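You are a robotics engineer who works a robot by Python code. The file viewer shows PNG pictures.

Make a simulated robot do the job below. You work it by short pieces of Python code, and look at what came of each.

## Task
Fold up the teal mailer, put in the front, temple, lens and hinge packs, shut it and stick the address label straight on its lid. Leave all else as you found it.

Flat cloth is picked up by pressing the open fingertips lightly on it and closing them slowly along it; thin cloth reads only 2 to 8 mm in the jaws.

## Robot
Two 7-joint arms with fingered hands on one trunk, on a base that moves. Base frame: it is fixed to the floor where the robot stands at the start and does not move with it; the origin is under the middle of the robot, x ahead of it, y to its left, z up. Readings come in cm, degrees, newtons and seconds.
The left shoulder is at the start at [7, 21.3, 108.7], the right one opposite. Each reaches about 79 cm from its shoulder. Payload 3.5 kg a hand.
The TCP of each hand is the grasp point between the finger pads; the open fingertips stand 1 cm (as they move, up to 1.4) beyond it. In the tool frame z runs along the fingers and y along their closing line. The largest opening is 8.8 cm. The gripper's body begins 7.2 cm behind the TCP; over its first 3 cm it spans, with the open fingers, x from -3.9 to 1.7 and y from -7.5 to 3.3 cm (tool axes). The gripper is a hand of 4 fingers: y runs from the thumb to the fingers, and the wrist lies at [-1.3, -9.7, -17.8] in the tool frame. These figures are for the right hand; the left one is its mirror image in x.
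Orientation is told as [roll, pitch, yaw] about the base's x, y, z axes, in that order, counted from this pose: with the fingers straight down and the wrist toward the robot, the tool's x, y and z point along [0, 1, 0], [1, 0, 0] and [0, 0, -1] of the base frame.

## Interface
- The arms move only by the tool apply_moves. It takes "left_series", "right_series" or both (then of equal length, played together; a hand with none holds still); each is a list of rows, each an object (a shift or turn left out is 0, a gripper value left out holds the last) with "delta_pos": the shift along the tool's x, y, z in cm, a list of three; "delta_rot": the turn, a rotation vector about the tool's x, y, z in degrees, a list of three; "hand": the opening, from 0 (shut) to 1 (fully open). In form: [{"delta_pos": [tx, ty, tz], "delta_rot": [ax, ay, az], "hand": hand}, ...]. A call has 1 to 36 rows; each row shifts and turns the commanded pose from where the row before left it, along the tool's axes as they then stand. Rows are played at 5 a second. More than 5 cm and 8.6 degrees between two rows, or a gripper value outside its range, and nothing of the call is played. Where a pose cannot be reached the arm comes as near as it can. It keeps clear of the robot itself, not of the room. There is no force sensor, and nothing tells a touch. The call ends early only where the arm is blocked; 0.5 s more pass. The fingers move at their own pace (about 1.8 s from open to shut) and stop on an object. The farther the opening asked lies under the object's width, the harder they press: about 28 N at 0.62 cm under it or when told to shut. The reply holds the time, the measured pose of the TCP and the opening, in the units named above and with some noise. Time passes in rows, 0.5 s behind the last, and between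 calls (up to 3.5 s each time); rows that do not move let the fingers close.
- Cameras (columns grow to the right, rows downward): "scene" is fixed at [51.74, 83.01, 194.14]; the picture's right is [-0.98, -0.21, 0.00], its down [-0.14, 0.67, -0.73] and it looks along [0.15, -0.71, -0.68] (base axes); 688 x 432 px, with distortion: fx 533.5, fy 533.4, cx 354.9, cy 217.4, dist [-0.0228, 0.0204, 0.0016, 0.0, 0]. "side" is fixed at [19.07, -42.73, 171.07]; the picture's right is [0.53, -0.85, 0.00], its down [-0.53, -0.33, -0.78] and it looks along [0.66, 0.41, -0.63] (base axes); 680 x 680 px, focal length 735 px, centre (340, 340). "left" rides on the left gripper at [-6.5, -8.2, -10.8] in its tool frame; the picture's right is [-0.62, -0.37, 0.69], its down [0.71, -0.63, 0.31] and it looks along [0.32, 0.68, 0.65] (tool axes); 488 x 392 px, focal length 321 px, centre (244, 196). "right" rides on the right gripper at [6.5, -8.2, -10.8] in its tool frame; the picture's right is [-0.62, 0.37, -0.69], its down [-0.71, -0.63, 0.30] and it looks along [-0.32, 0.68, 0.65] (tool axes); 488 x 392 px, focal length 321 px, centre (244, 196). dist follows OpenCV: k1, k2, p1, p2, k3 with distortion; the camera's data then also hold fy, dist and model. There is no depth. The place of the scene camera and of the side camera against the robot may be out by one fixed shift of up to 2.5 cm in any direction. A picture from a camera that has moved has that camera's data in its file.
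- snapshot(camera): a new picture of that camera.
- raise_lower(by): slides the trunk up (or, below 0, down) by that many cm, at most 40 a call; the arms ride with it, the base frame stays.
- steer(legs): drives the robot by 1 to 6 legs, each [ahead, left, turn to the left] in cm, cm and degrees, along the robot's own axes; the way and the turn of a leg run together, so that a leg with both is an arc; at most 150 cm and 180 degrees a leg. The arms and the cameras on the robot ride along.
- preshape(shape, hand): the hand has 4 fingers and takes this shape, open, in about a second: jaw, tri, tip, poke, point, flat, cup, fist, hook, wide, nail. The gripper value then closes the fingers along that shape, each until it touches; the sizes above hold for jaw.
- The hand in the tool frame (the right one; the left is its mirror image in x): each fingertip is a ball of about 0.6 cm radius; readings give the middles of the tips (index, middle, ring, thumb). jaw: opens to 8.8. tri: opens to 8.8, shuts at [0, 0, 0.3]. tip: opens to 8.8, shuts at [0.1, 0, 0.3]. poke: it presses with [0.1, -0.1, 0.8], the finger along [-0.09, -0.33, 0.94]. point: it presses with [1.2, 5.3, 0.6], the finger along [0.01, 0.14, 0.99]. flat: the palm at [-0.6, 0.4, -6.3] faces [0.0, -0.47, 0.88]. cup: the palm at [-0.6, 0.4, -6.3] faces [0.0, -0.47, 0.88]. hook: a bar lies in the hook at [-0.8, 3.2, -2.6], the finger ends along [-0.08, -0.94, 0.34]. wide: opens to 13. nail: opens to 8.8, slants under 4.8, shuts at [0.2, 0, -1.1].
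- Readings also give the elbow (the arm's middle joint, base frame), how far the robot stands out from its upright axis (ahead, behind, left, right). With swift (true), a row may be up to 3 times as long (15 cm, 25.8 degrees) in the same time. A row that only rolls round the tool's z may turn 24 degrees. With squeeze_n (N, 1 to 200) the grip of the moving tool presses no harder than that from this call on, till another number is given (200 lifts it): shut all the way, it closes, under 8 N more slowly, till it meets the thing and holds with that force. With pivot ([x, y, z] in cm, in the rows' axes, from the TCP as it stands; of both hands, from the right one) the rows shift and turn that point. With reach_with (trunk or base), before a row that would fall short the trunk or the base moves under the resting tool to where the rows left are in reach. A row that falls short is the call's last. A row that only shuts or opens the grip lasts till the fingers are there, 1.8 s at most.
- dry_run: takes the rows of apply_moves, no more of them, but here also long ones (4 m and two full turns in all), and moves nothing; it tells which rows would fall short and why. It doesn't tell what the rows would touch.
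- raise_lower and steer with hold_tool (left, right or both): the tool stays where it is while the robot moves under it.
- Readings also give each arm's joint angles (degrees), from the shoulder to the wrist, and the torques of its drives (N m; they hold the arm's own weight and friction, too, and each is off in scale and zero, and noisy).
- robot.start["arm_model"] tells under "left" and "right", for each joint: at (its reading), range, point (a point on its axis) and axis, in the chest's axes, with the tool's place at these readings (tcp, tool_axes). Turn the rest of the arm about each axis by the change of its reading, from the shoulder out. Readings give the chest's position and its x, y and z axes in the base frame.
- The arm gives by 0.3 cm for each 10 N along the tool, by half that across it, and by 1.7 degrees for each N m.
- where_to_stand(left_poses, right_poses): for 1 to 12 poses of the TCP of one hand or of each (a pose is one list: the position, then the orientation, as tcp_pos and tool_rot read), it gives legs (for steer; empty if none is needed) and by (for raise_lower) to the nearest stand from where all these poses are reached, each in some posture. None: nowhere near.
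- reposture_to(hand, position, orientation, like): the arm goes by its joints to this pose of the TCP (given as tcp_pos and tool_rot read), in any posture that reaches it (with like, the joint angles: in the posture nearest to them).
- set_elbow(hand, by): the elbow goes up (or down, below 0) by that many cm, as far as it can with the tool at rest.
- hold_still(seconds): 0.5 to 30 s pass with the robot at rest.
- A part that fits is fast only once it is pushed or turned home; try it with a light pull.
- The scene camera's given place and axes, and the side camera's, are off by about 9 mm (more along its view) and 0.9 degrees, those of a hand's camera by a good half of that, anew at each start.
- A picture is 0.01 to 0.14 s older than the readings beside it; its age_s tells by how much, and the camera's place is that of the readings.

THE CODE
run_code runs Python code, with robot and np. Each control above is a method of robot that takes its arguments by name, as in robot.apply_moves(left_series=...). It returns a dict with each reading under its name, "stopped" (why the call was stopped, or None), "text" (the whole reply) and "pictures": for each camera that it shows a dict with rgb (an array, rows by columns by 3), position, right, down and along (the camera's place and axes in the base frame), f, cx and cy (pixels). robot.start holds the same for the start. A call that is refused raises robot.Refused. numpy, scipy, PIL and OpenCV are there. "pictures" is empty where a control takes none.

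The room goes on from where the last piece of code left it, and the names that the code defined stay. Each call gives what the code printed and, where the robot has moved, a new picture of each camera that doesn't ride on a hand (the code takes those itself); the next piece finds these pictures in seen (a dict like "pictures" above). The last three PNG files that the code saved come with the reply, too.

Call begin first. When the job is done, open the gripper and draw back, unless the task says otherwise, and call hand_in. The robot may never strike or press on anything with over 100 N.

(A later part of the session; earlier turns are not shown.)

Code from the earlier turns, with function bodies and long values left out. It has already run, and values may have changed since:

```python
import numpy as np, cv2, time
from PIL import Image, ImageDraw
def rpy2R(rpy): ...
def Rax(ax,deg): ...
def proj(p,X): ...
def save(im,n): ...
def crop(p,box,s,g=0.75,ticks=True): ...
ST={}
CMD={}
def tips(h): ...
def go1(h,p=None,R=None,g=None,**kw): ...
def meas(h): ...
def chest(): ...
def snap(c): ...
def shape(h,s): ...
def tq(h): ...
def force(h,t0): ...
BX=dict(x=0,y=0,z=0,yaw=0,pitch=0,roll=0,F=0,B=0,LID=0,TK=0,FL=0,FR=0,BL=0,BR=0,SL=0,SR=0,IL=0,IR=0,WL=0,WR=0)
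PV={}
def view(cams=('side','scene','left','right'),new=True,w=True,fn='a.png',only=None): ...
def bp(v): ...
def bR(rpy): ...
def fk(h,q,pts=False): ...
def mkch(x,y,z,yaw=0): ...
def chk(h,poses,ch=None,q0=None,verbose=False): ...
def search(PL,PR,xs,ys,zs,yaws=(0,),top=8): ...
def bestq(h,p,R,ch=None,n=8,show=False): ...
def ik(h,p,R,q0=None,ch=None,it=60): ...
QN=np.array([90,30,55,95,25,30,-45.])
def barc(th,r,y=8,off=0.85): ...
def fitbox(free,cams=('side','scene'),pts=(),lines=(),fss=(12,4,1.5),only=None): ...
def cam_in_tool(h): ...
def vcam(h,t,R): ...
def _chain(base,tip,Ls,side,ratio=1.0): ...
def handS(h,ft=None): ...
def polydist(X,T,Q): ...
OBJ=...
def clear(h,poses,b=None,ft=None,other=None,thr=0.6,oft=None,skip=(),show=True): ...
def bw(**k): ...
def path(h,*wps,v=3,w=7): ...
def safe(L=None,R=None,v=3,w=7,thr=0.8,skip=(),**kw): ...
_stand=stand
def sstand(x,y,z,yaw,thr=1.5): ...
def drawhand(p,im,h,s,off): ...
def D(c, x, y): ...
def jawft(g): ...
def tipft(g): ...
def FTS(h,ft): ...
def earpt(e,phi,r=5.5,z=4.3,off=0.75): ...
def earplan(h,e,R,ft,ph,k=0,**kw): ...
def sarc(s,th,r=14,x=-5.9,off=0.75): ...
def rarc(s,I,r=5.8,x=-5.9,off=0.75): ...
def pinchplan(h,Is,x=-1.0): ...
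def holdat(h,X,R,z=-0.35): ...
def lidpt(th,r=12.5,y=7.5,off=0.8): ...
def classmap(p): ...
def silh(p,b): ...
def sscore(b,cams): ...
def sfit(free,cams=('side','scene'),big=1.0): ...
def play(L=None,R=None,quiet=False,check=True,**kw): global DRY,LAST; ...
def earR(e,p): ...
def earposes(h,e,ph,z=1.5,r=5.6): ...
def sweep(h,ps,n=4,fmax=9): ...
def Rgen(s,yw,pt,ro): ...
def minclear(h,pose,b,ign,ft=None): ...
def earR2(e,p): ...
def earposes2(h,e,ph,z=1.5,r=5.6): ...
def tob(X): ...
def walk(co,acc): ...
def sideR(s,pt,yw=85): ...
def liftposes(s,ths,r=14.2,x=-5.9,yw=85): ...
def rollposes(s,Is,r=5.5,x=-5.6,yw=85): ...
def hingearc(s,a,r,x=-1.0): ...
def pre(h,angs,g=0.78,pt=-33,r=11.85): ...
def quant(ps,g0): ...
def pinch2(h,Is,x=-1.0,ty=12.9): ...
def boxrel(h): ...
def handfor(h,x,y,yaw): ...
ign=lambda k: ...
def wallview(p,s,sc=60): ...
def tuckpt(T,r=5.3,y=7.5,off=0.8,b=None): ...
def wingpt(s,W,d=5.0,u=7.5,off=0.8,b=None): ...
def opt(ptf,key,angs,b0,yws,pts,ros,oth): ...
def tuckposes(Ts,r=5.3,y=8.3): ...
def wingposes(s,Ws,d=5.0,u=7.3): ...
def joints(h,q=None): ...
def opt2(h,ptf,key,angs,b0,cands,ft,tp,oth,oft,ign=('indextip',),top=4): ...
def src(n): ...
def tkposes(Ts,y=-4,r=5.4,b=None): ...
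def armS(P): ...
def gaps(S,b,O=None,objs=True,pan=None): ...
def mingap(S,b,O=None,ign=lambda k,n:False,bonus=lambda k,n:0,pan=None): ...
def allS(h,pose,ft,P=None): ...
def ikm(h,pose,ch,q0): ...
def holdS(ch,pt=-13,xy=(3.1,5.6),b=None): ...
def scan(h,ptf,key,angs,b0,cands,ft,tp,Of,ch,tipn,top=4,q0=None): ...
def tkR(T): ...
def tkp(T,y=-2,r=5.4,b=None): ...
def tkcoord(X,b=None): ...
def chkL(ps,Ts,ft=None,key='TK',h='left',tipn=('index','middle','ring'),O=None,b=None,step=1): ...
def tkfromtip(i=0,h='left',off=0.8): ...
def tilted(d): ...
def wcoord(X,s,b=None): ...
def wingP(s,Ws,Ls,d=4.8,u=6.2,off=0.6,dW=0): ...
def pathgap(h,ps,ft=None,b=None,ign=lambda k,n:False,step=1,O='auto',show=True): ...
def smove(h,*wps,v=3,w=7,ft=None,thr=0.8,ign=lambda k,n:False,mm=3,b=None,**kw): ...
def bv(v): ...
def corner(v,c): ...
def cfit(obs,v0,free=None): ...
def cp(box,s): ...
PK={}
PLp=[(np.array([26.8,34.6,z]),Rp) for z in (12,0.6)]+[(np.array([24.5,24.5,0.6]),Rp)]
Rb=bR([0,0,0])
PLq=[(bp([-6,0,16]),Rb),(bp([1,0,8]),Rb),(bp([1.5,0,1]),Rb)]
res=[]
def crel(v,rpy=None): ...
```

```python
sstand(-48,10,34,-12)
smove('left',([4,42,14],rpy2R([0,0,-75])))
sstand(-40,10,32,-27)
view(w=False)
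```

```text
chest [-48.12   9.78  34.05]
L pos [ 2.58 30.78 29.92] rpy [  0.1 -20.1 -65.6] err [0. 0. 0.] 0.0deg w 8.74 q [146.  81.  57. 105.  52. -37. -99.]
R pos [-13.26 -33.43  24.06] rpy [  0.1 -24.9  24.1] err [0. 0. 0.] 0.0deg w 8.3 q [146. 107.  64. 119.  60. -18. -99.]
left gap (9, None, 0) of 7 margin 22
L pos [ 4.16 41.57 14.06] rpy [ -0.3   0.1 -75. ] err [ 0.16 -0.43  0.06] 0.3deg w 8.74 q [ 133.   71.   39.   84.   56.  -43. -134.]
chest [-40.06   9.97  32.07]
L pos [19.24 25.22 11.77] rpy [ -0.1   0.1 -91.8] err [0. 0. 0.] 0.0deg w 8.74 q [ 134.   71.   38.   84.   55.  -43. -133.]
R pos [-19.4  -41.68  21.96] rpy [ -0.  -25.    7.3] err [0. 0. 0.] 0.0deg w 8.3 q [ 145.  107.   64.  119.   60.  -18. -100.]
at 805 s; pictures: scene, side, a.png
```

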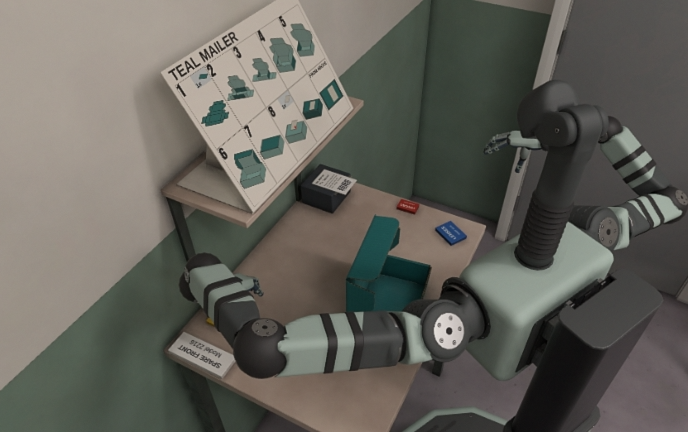

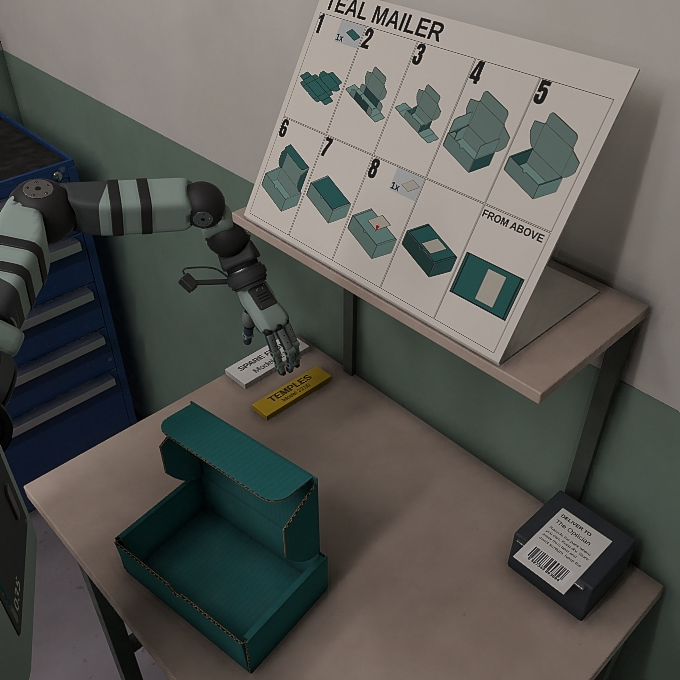

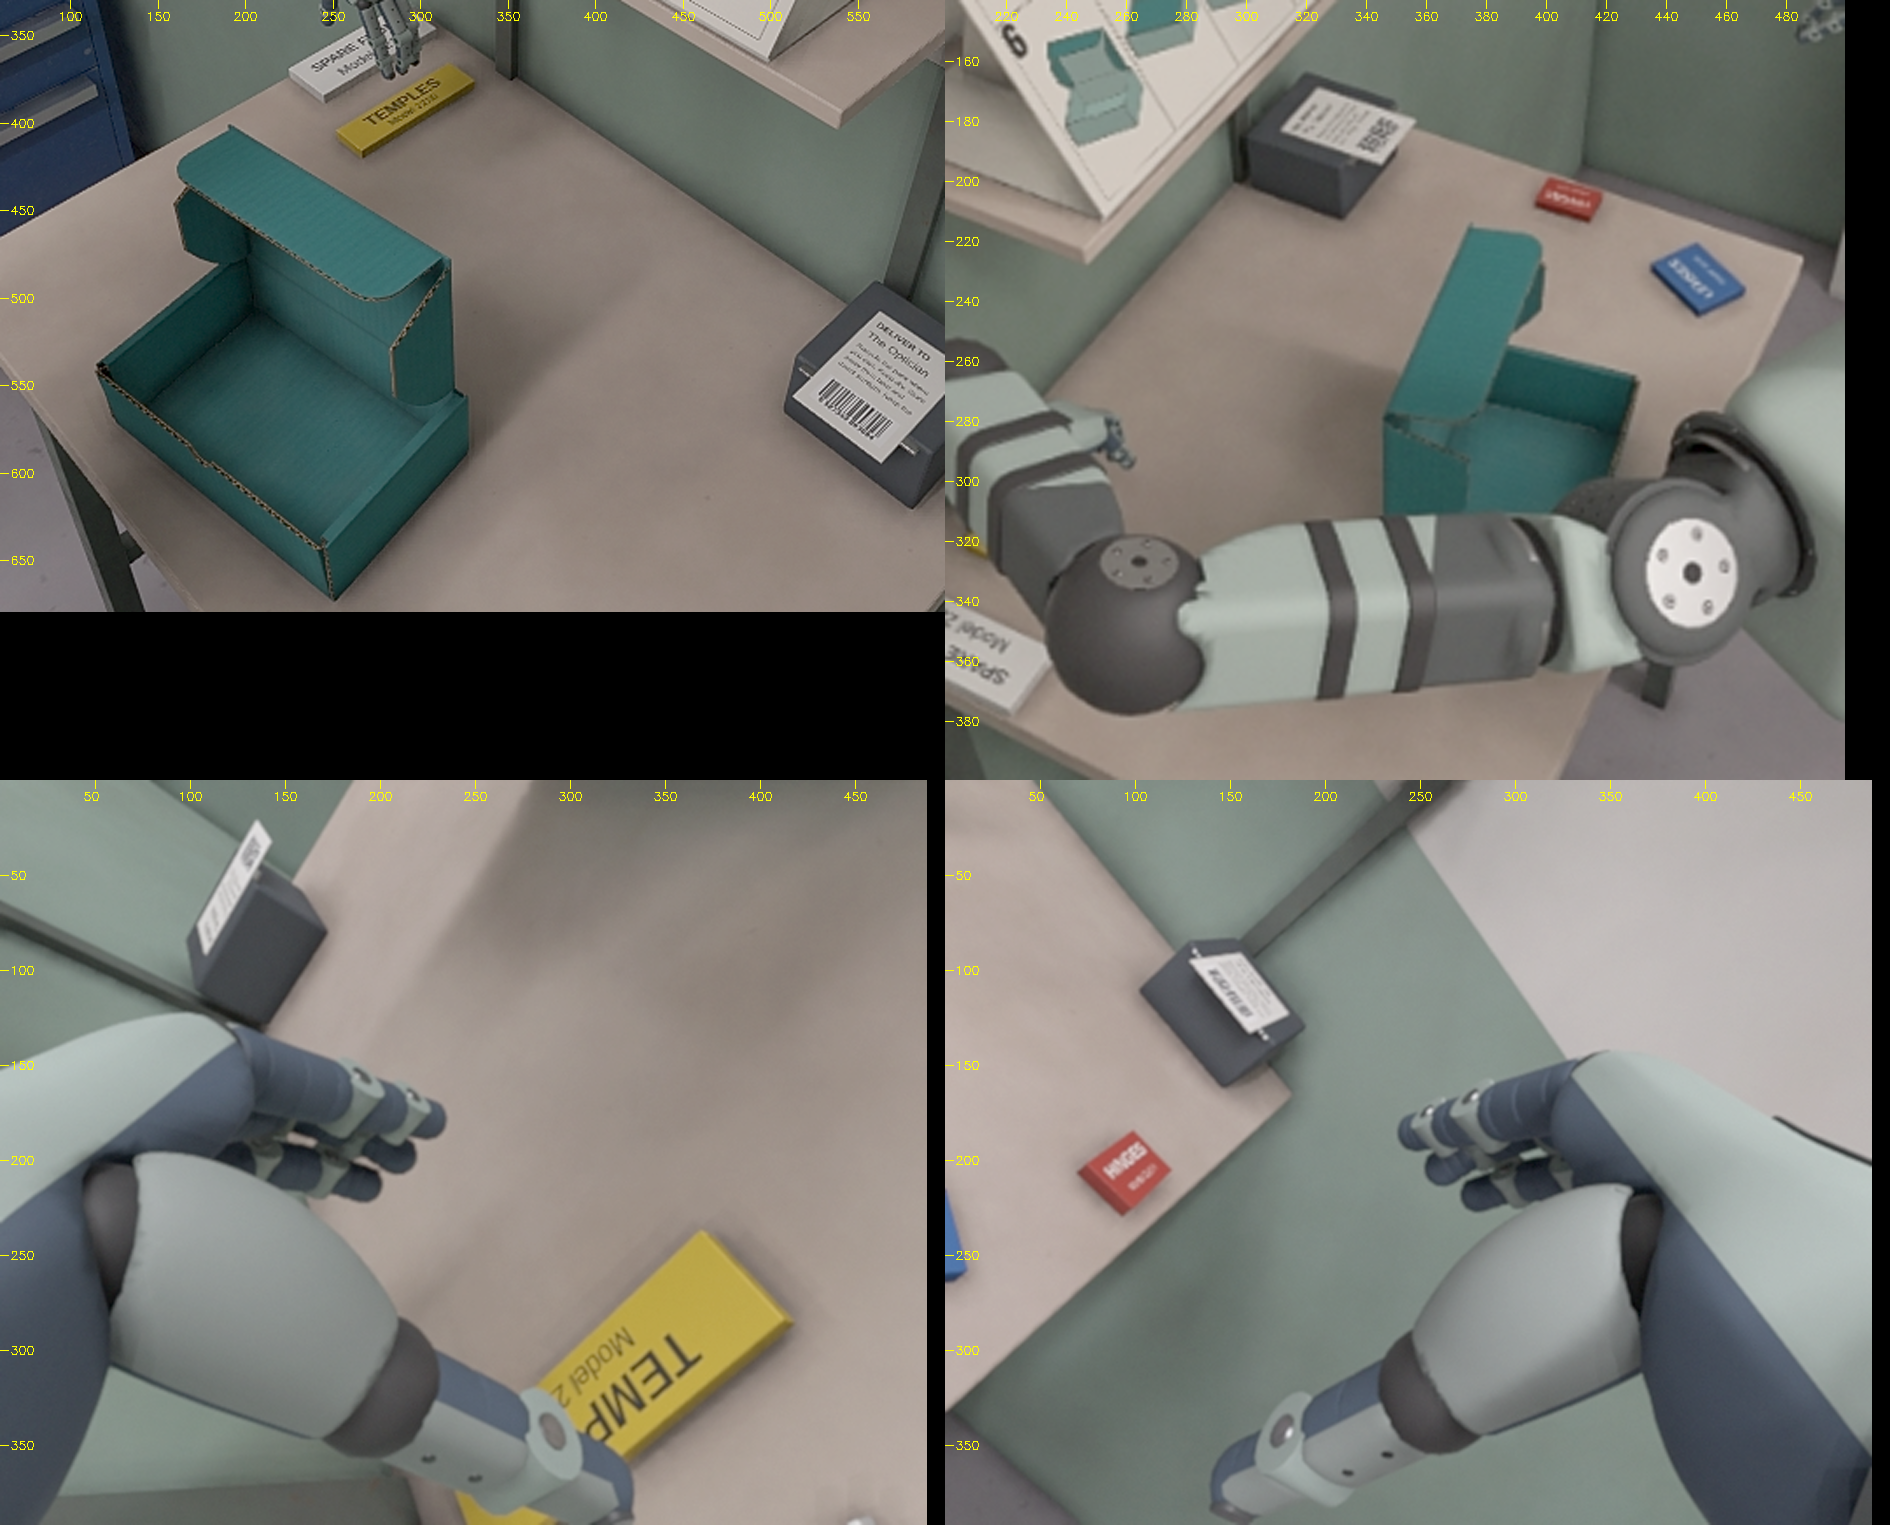

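```python
PVdisp=[PV['left'],PV['right']]
Rp=rpy2R([0,0,-89])
smove('left',([26.7,40,8],Rp))
A1=snap('left')
smove('left',([26.7,35.0,4.5],Rp,0.9))
A2=snap('left')
from PIL import ImageDraw
def cubedraw(p,vs,box=None,s=3):
    H,W=p['rgb'].shape[:2]; box=box or (0,0,W,H)
    im=crop(p,box,s); arr=isinstance(im,np.ndarray); im=Image.fromarray(im) if arr else im
    d=ImageDraw.Draw(im)
    for v in vs:
        cs=[(-1,-1),(1,-1),(1,1),(-1,1)]
        f=lambda c:tuple((np.ravel(proj(p,corner(v,c)))-box[:2]+0.5)*s)
        for i in range(4):
            a_,b2=cs[i],cs[(i+1)%4]
            d.line([f(a_+(1,)),f(b2+(1,))],fill=(255,0,0)); d.line([f(a_+(0,)),f(a_+(1,))],fill=(255,0,0))
    return np.array(im)
save(cubedraw(A1,[PK['front'],PK['temples']]),'a.png'); save(cubedraw(A2,[PK['front'],PK['temples']]),'b.png')
print(ST['left_fingertips'])
```

```text
left gap (5.55, ('front', 'middletip'), 5) of 6 margin 27
L pos [26.94 39.96  8.1 ] rpy [  0.2   0.1 -89.2] err [ 0.24 -0.04  0.1 ] 0.3deg w 8.74 q [ 104.   58.   26.   29.   31.  -84. -140.]
left gap (2.43, ('front', 'middletip'), 2) of 3 margin 39
L pos [26.61 34.92  4.45] rpy [  0.2   0.2 -89.1] err [-0.09 -0.08 -0.05] 0.3deg w 7.98 q [ 105.   59.   35.   42.   36.  -69. -141.]
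[[-0.45, 4.45, 0.31], [0.98, 4.62, 0.31], [2.41, 4.58, 0.11], [-0.02, -4.65, 0.26]]
at 808 s; pictures: scene, side, a.png, b.png
```

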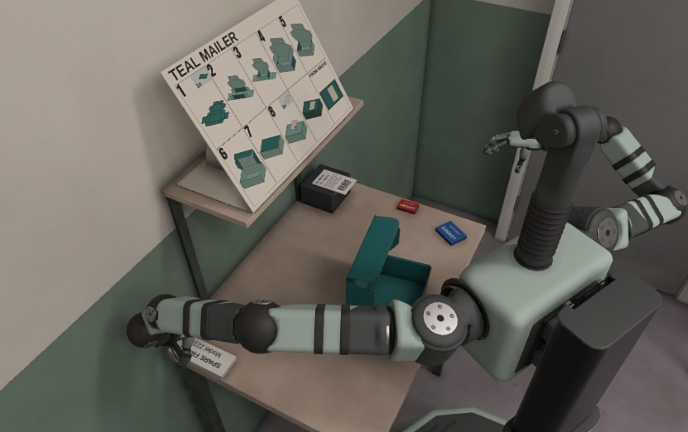

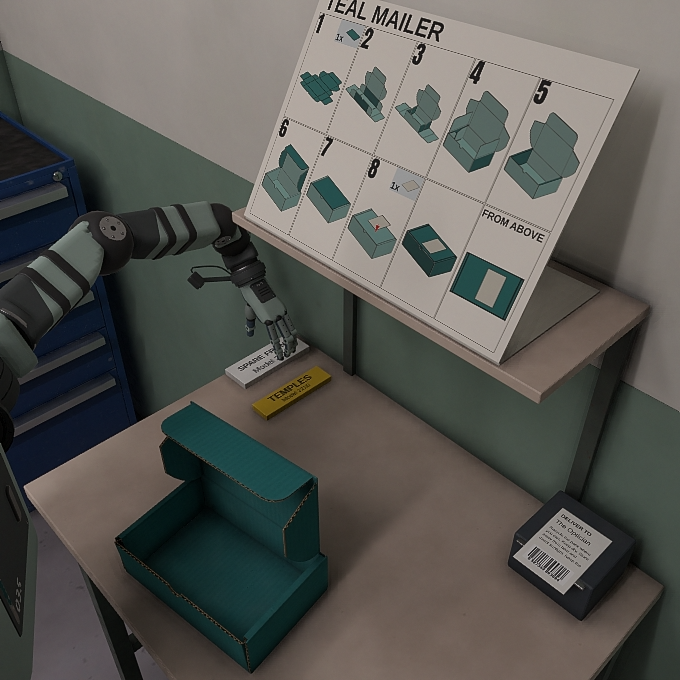

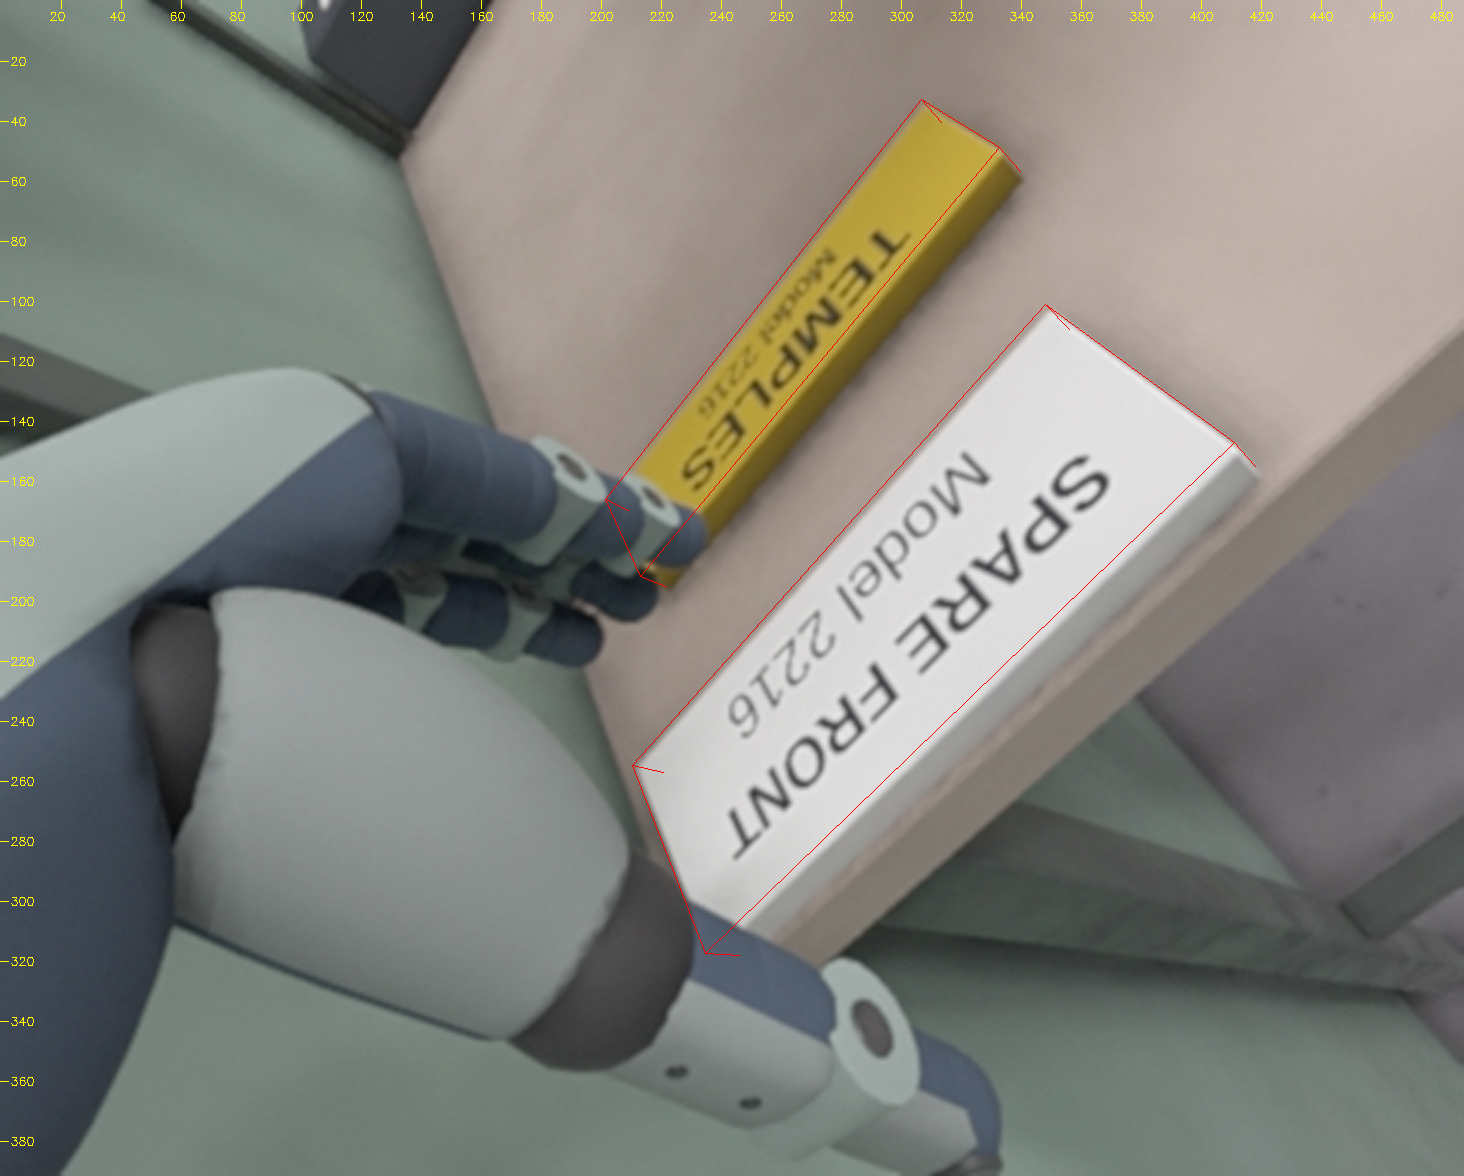

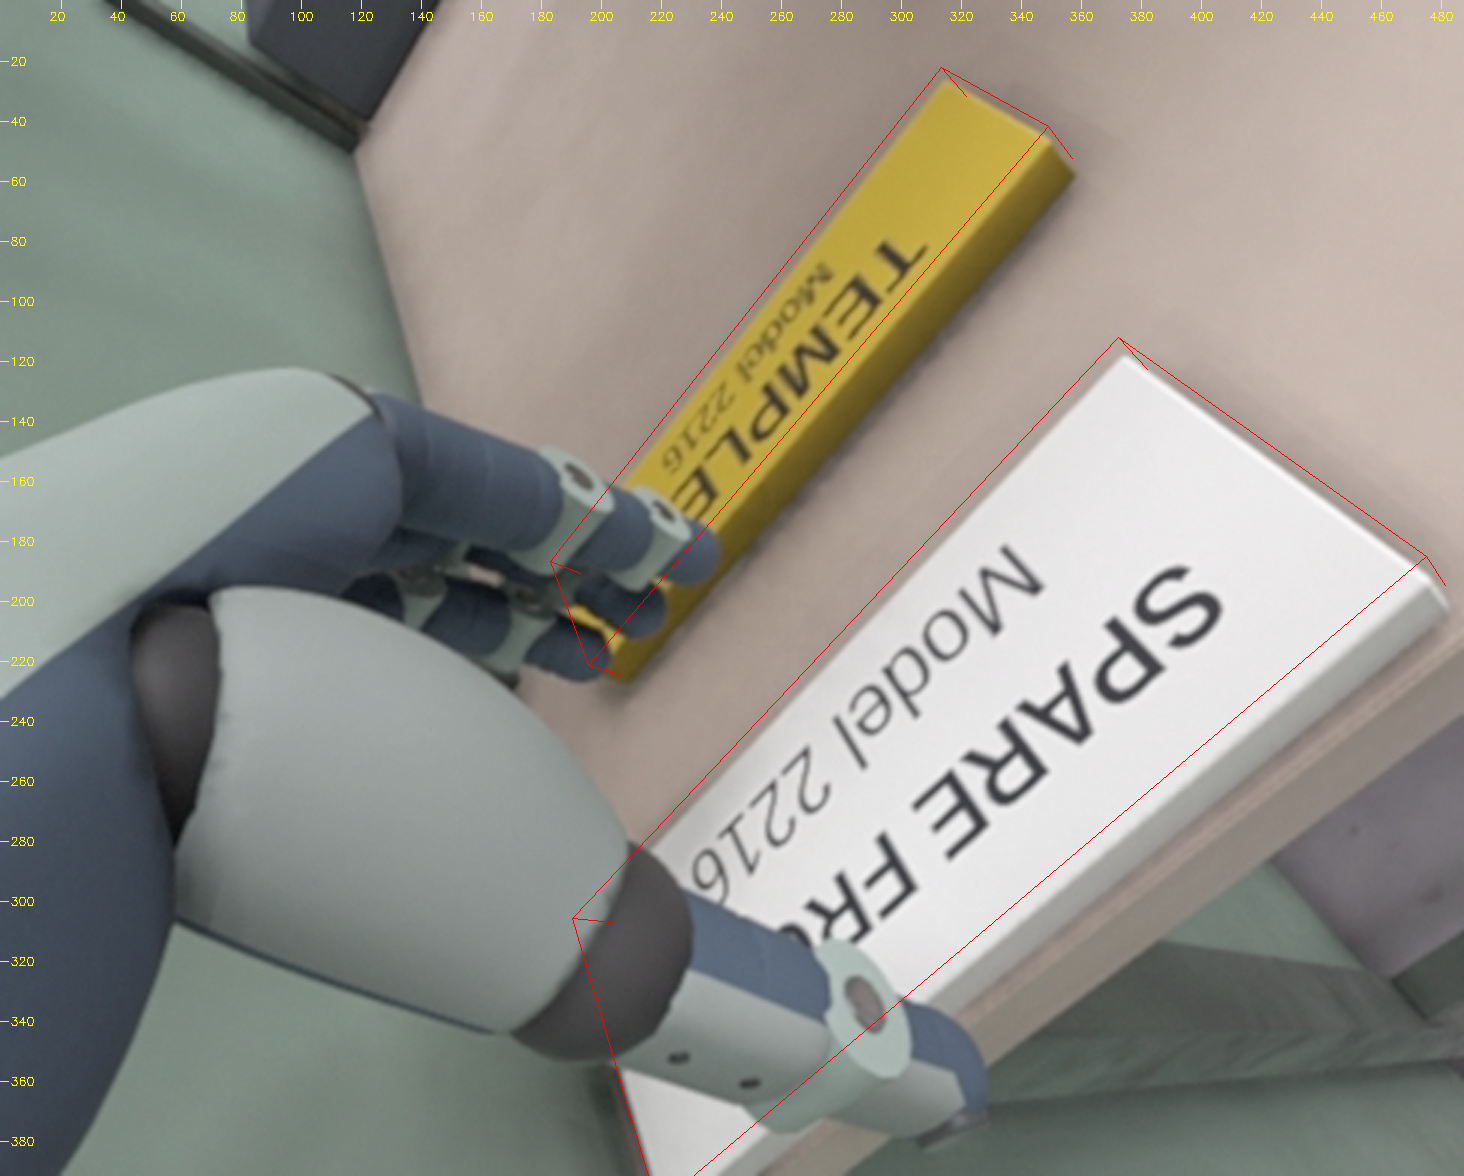

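```python
c3=cp((0,0),3)
PK['front']=cfit([(A1,(-1,-1,1),c3(1046,310)),(A1,(-1,1,1),c3(1234,447)),(A1,(-1,1,0),c3(1259,478)),(A1,(1,-1,1),c3(636,768)),(A2,(-1,-1,1),c3(1123,355)),(A2,(-1,1,1),c3(1430,578)),(A2,(-1,1,0),c3(1450,607))],PK['front'])
PK['temples']=cfit([(A1,(-1,-1,1),c3(922,104)),(A1,(-1,1,1),c3(1000,153)),(A1,(-1,1,0),c3(1023,180)),(A2,(-1,-1,1),c3(946,80)),(A2,(-1,1,1),c3(1050,143)),(A2,(-1,1,0),c3(1075,176)),(A2,(1,1,0),c3(622,686))],PK['temples'])
p,Rr=CMD['left']
for g in (0.66,0.45,0.82):
    play(L=[(p,Rr,g)]*4,quiet=True); print(g,ST['left_grip_width'],ST['left_fingertips'])
```

```text
fit [26.56 35.3   0.92 14.92  5.52  1.25  0.36] rms 0.74
fit [24.61 24.47 -0.28 15.62  4.08  1.14 -0.62] rms 0.81
0.66 5.8 [[-0.54, 3.37, 0.31], [0.9, 3.5, 0.32], [2.29, 3.57, -0.02], [-0.02, -3.53, 0.3]]
0.45 3.87 [[-0.51, 2.46, 0.29], [0.86, 2.57, 0.31], [2.32, 2.57, 0.05], [0.0, -2.6, 0.31]]
0.82 7.44 [[-0.52, 4.26, 0.42], [0.97, 4.24, 0.25], [2.36, 4.24, 0.08], [0.02, -4.31, 0.37]]
at 813 s; pictures: scene, side
```

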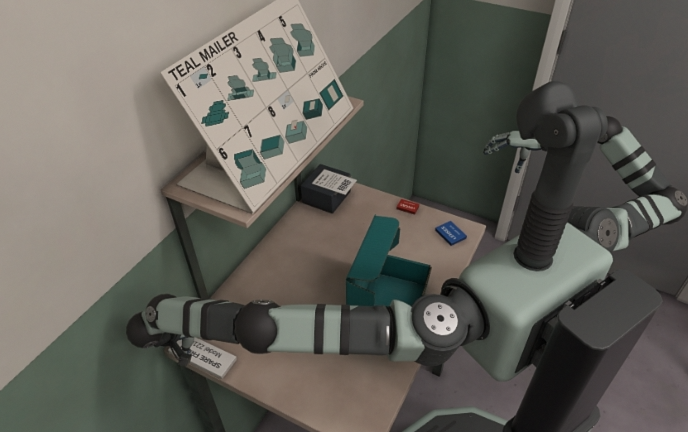

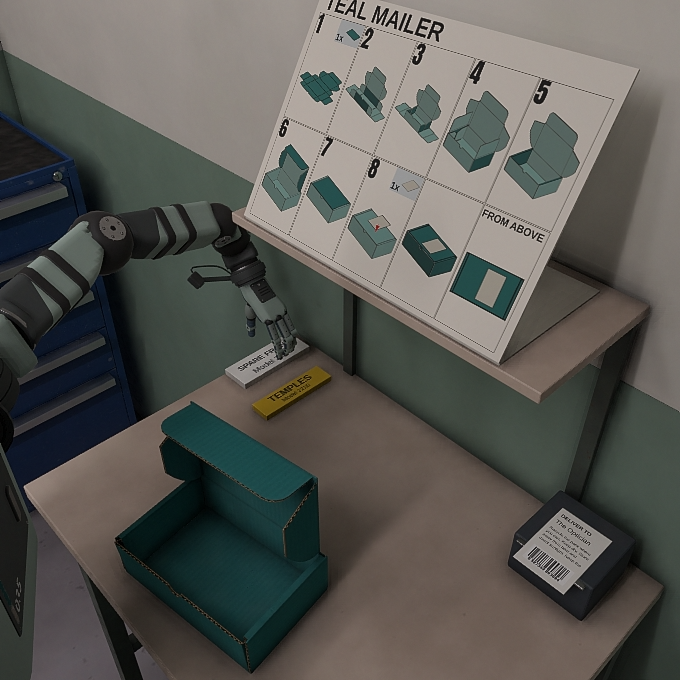

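```python
PK['front']=cfit([(A1,(-1,-1,1),c3(1046,310)),(A1,(-1,1,1),c3(1234,447)),(A1,(-1,1,0),c3(1259,478)),(A1,(1,-1,1),c3(636,768)),(A2,(-1,-1,1),c3(1123,355)),(A2,(-1,1,1),c3(1430,578)),(A2,(-1,1,0),c3(1450,607))],[26.7,34.9,1,15.5,5.8,1.2,-0.2],free=[0,1,2,3,4,5])
PK['temples']=cfit([(A1,(-1,-1,1),c3(922,104)),(A1,(-1,1,1),c3(1000,153)),(A1,(-1,1,0),c3(1023,180)),(A2,(-1,-1,1),c3(946,80)),(A2,(-1,1,1),c3(1050,143)),(A2,(-1,1,0),c3(1075,176)),(A2,(1,1,0),c3(622,686))],[24.3,25,0,15,4,1,-0.2],free=[0,1,2,3,4,5])
p,Rr=CMD['left']
go1('left',[26.6,34.9,2.6],Rp,0.86,v=1)
t=tq('left')
for z in (1.6,1.1,0.85,0.65):
    go1('left',[26.6,34.9,z],Rp,v=0.5,quiet=True); print(z,meas('left')[0].round(2),force('left',t),[round(x[2],2) for x in tips('left')])
A3=snap('left'); save(cubedraw(A3,[PK['front'],PK['temples']]),'a.png')
```

```text
fit [26.72 35.    0.87 15.34  5.71  1.36 -0.2 ] rms 1.01
fit [24.49 24.98 -0.31 15.19  3.97  1.1  -0.2 ] rms 0.82
L pos [26.7  34.9   2.52] rpy [  0.2   0.1 -89.2] err [ 0.1   0.   -0.08] 0.3deg w 7.82 q [ 100.   59.   38.   40.   32.  -69. -139.]
1.6 [26.76 34.84  1.58] [ 3.45 -1.84 -2.98] [np.float64(1.19), np.float64(1.31), np.float64(1.58), np.float64(1.37)]
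1.1 [26.67 34.78  1.2 ] [ 1.69 -1.53 -0.89] [np.float64(0.81), np.float64(0.93), np.float64(1.2), np.float64(0.99)]
0.85 [26.89 34.74  0.76] [ 4.43 -2.29 -3.76] [np.float64(0.37), np.float64(0.49), np.float64(0.76), np.float64(0.55)]
0.65 [26.84 34.77  0.72] [ 2.66 -1.61  1.43] [np.float64(0.34), np.float64(0.45), np.float64(0.73), np.float64(0.5)]
at 817 s; pictures: scene, side, a.png
```

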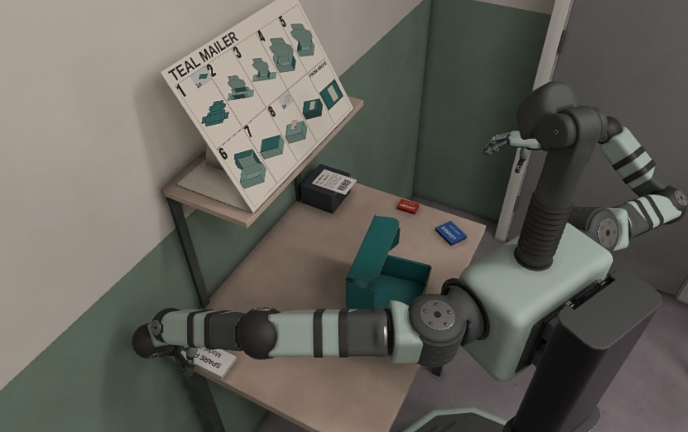

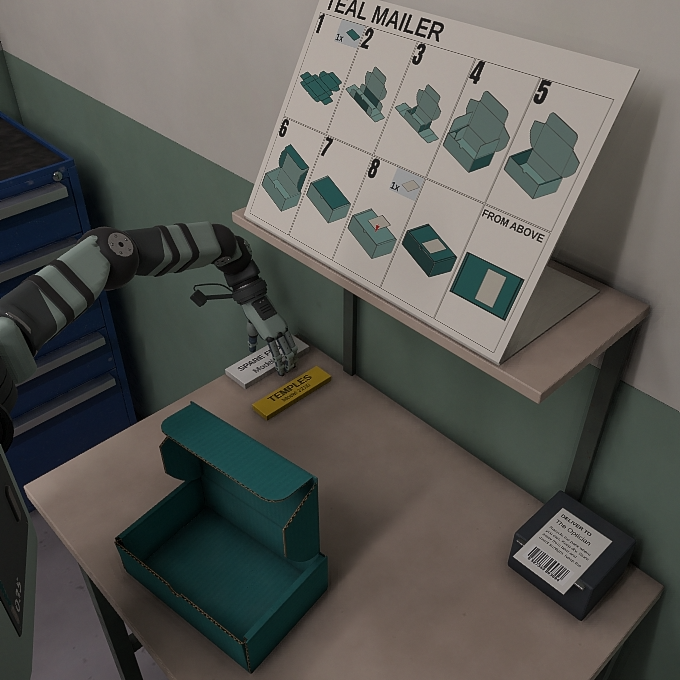

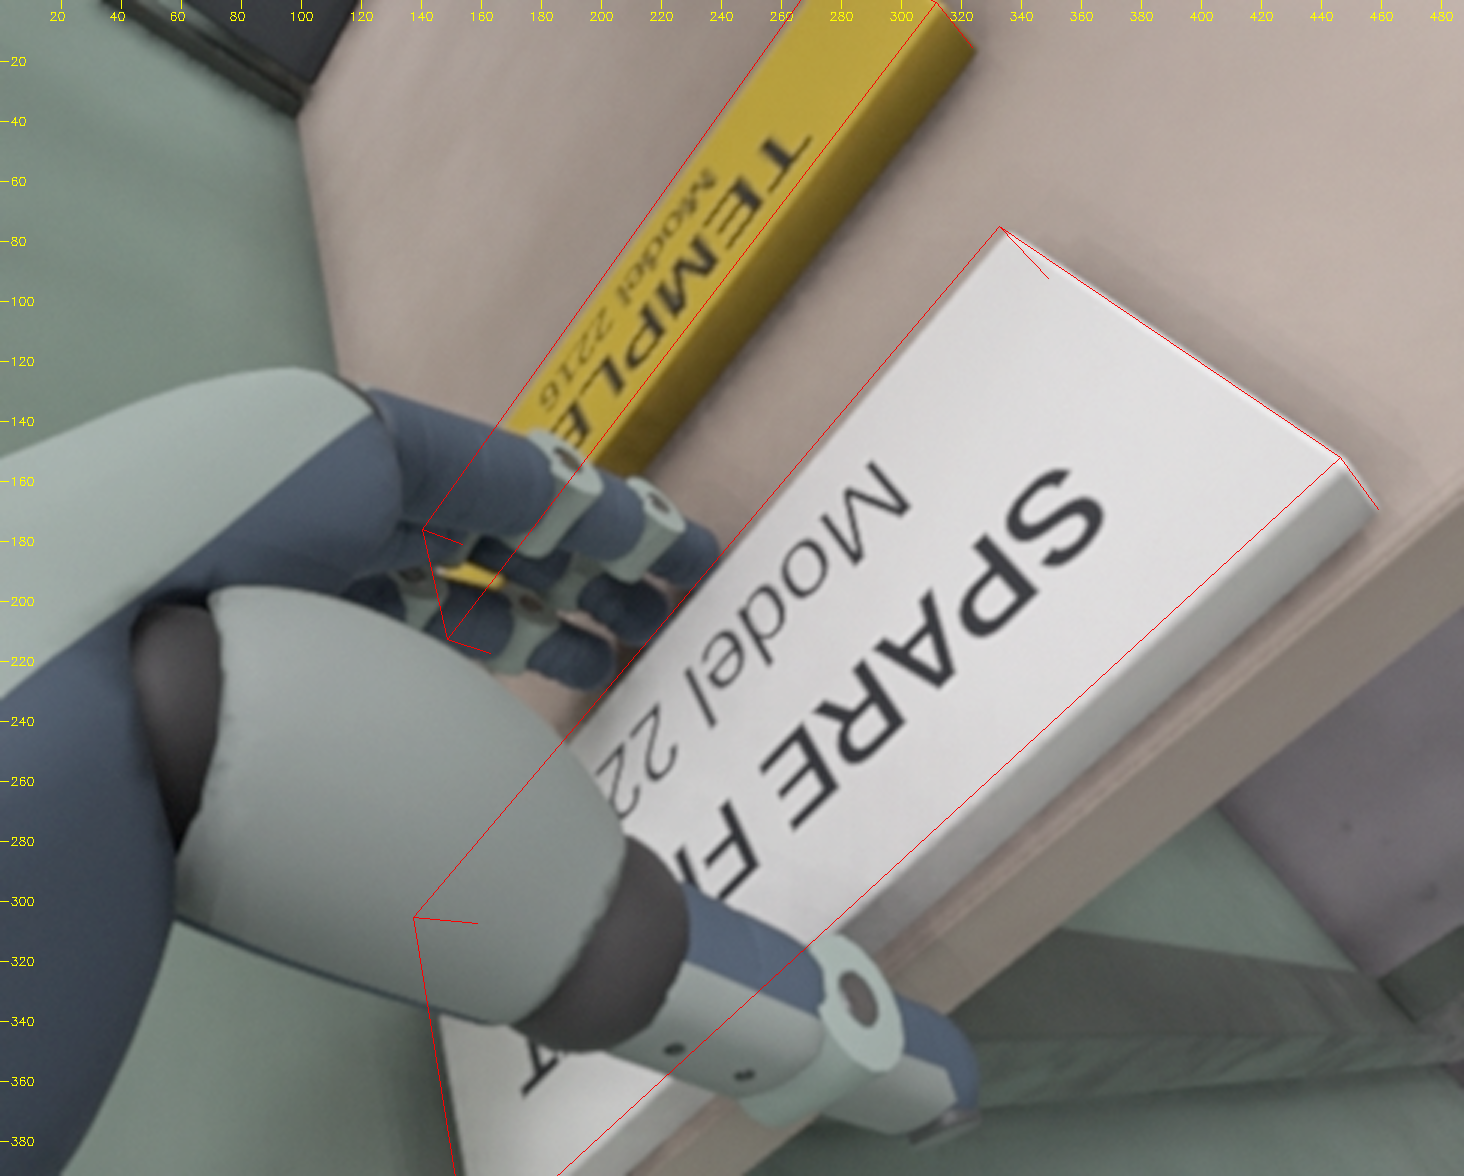

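```python
go1('left',[26.5,35.05,0.82],Rp,v=0.5,quiet=True)
p,Rr=CMD['left']
play(L=[(p,Rr,g) for g in (0.8,0.74,0.68,0.62,0.55,0.5,0.5)],squeeze_n=12)
print(ST['left_fingertips'])
go1('left',p+[0,0,3],Rr,v=0.8)
A4=snap('left'); v=PK['front'].copy(); v[6]+=3; save(cubedraw(A4,[v]),'a.png'); save(cubedraw(snap('side'),[v],(215,300,345,425),8),'b.png')
```

```text
L pos [26.58 34.97  0.75] rpy [  0.2   0.1 -89.2] err [ 0.08 -0.08 -0.07] 0.3deg w 5.4 q [  96.   59.   40.   40.   29.  -68. -138.]
[[-0.55, 3.38, 0.32], [0.86, 3.39, 0.26], [2.25, 3.57, 0.0], [0.02, -3.17, 0.3]]
L pos [26.64 34.91  3.62] rpy [  0.2   0.1 -89.1] err [ 0.14 -0.14 -0.2 ] 0.2deg w 5.43 q [ 102.   59.   37.   41.   36.  -69. -142.]
at 821 s; pictures: scene, side, a.png, b.png
```

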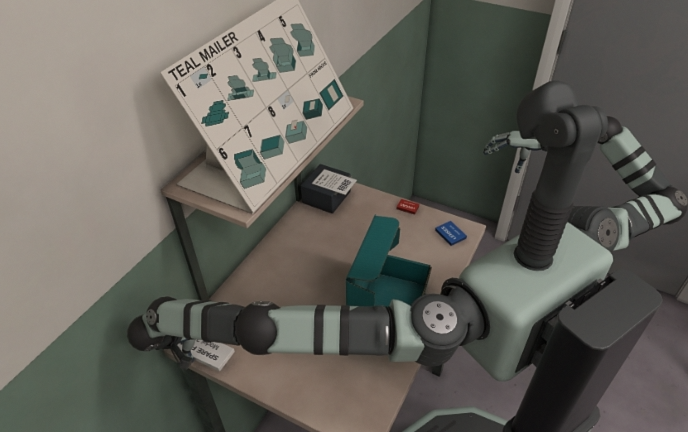

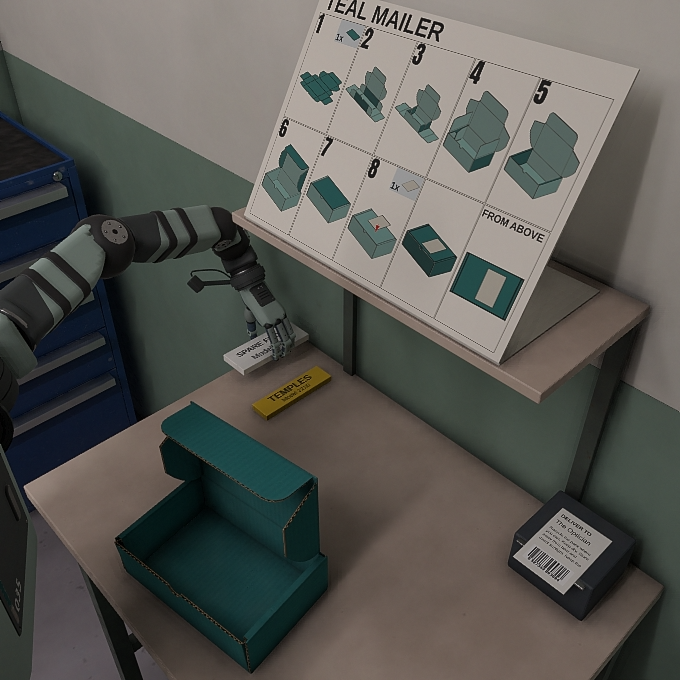

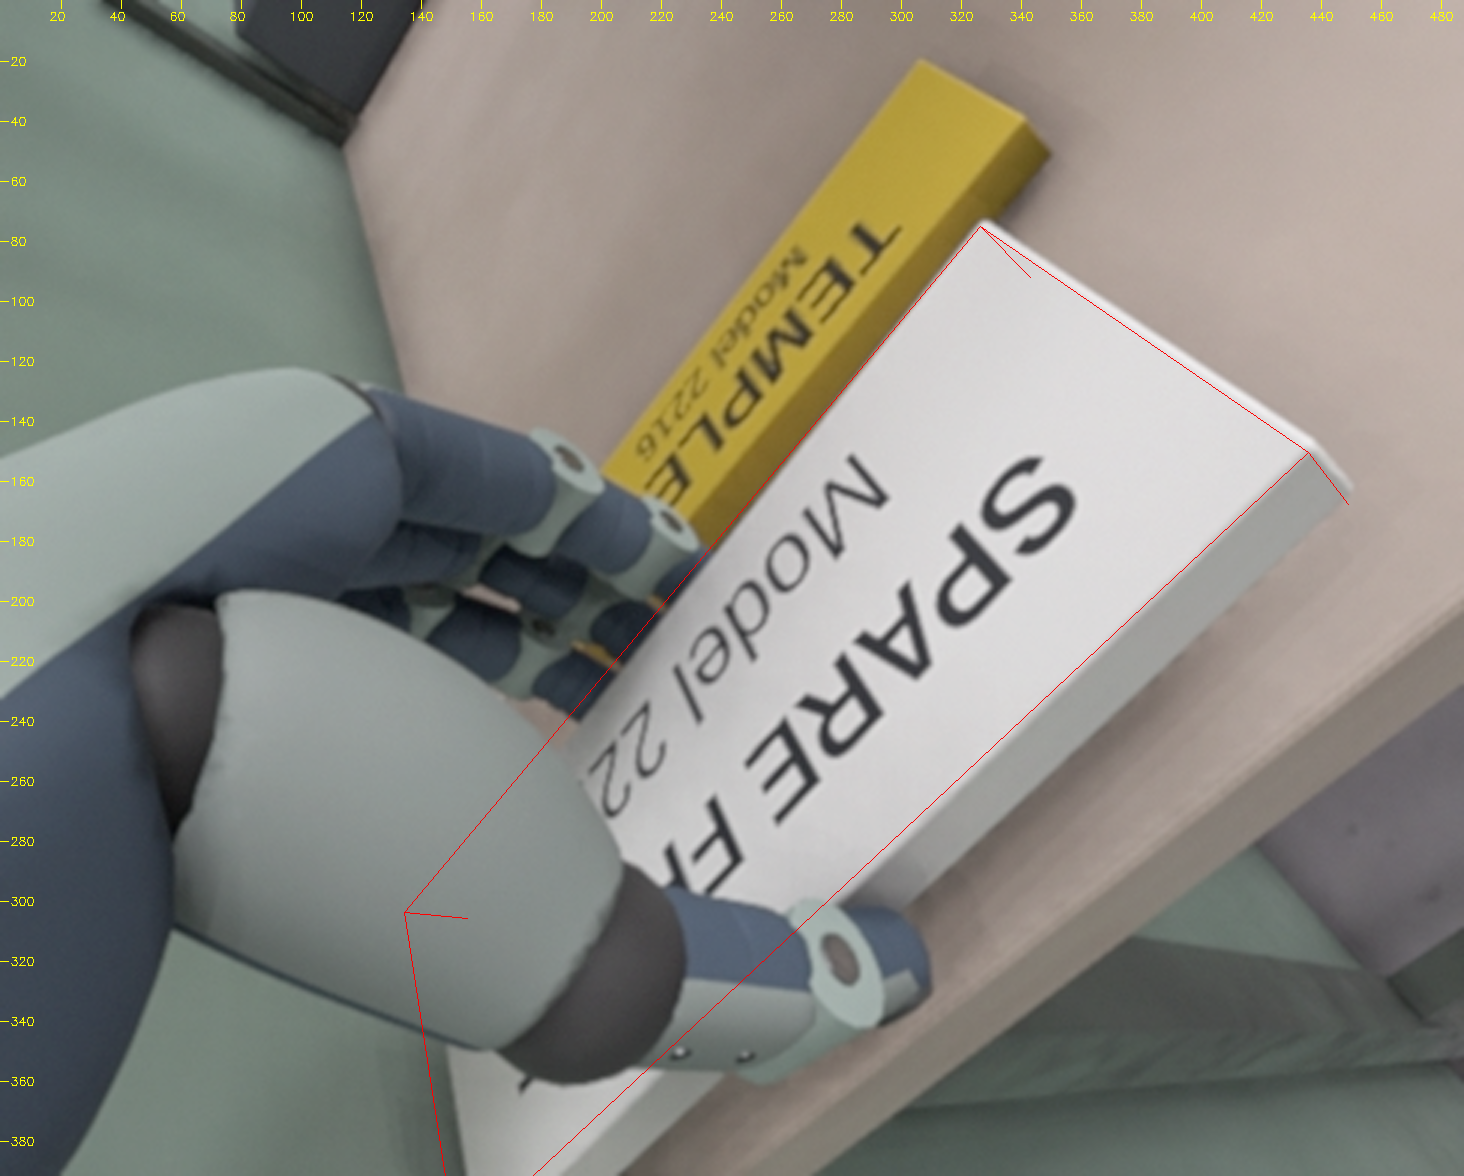

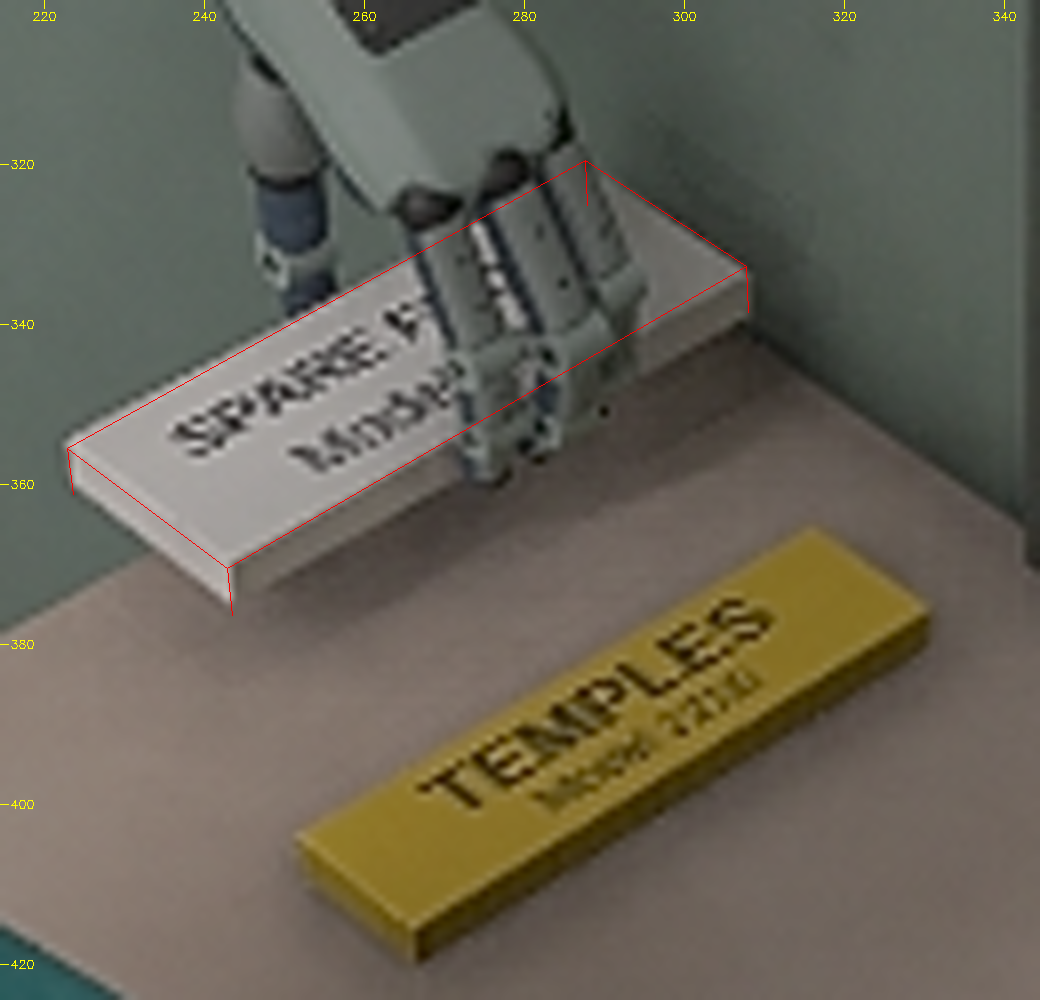

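```python
HELD={}
_allS=allS
def allS(h,pose,ft,P=None):
    N,X,r=_allS(h,pose,ft,P)
    if h in HELD:
        C,rr=HELD[h]; X=np.vstack([X,C@pose[1].T+pose[0]]); r=np.r_[r,np.full(len(C),rr)]; N=N+['pack']*len(C)
    return N,X,r
def sethold(h,v,pose):
    rr=v[5]/2; C=[corner(v,(a*(1-rr/v[3]),b*(1-rr/v[4]),0.5)) for a in np.linspace(-1,1,11) for b in (-1,1)]+[corner(v,(a*(1-rr/v[3]),0,0.5)) for a in (-1,1)]
    HELD[h]=((np.array(C)-pose[0])@pose[1],rr)
sethold('left',v,CMD['left']); OBJ0=dict(OBJ); OBJ.pop('front')
OBJ['temples']=([16.8,22.9,-0.3],[32.2,27.1,0.9])
Rb=bR([0,0,0])
PLq=[(np.array([0,28,12.]),rpy2R([0,0,-30])),(bp([-5,18,11.5]),Rb),(bp([-5,0,11]),Rb),(bp([0.5,0,5]),Rb),(bp([0.5,0,1]),Rb)]
search(PLq,[],[-66,-62,-58],[-10,-3,4],[38,44],[-10,0,10],top=6)
```

```text
[32.7, 32.7, 99.0, -66.0, -10.0, 38.0, 0.0]
[32.0, 32.0, 99.0, -66.0, -10.0, 44.0, 0.0]
[30.2, 30.2, 99.0, -62.0, -10.0, 44.0, 10.0]
[30.0, 30.0, 99.0, -66.0, -10.0, 44.0, -10.0]
[29.1, 29.1, 99.0, -62.0, -10.0, 38.0, 10.0]
[28.0, 28.0, 99.0, -62.0, -10.0, 44.0, 0.0]
at 821 s; pictures: none, as the robot has not moved
```

```python
smove('left',([24,33,7],Rp),([14,28,9],rpy2R([0,0,-75])),v=2,w=5)
_stand(-52,6,38,-15,hold_tool='left')
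smove('left',([3,28,12],rpy2R([0,0,-45])),v=2,w=5)
_stand(-60,-2,41,-6,hold_tool='left')
smove('left',(bp([-5,21,12]),bR([0,0,-25])),v=2,w=5)
_stand(-64,-10,42,3,hold_tool='left')
view(); sfit(['x','y','yaw','LID','TK'],cams=('side','scene','left')); view(new=False)
```

```text
left gap (4.06, ('wall', 'pack'), 0) of 9 margin 26
L pos [14.08 28.1   8.93] rpy [  0.   -0.1 -75.3] err [ 0.08  0.1  -0.07] 0.3deg w 5.43 q [ 141.   95.   46.  103.   67.  -20. -123.]
chest [-51.94   5.84  37.94]
L pos [14.26 28.18  8.89] rpy [  0.2  -0.2 -75.1] err [0. 0. 0.] 0.0deg w 5.31 q [ 100.   46.   42.   50.   19.  -53. -112.]
R pos [-20.54 -39.88  27.94] rpy [  0.  -24.9  19.9] err [0. 0. 0.] 0.0deg w 8.3 q [146. 108.  64. 119.  61. -17. -99.]
left gap (5.43, ('LID', 'pack'), 6) of 7 margin 38
L pos [ 2.84 28.05 12.08] rpy [  0.1   0.  -45.2] err [-0.16  0.05  0.08] 0.2deg w 5.3 q [126.  78.  42. 106.  38.  -5. -91.]
chest [-60.    -1.97  40.9 ]
L pos [ 2.69 28.23 11.97] rpy [  0.2   0.1 -44.4] err [0. 0. 0.] 0.0deg w 5.3 q [106.  51.  43.  68.  20. -29. -92.]
R pos [-21.67 -42.07  30.88] rpy [  0.  -24.9  29. ] err [0. 0. 0.] 0.0deg w 8.3 q [145. 107.  65. 119.  60. -18. -99.]
left gap (3.78, ('SL', 'pack'), 9) of 10 margin 17
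L pos [-14.72  23.22  11.93] rpy [ -0.1   0.1 -16.5] err [-0.03  0.04  0.1 ] 0.2deg w 5.3 q [123.  77.  38. 128.  37.  26. -64.]
chest [-63.83 -10.26  41.99]
L pos [-14.77  23.3   11.92] rpy [ -0.1   0.4 -16.6] err [0. 0. 0.] 0.0deg w 5.3 q [114.  64.  42. 106.  27.   8. -73.]
R pos [-19.71 -43.9   32.03] rpy [ -0.1 -24.8  38.2] err [0. 0. 0.] 0.0deg w 8.3 q [145. 107.  64. 119.  61. -18. -99.]
{'x': -6.64, 'y': 3.1, 'yaw': 8.75, 'LID': 3.75, 'TK': 78.0}
at 845 s; pictures: scene, side, a.png
```

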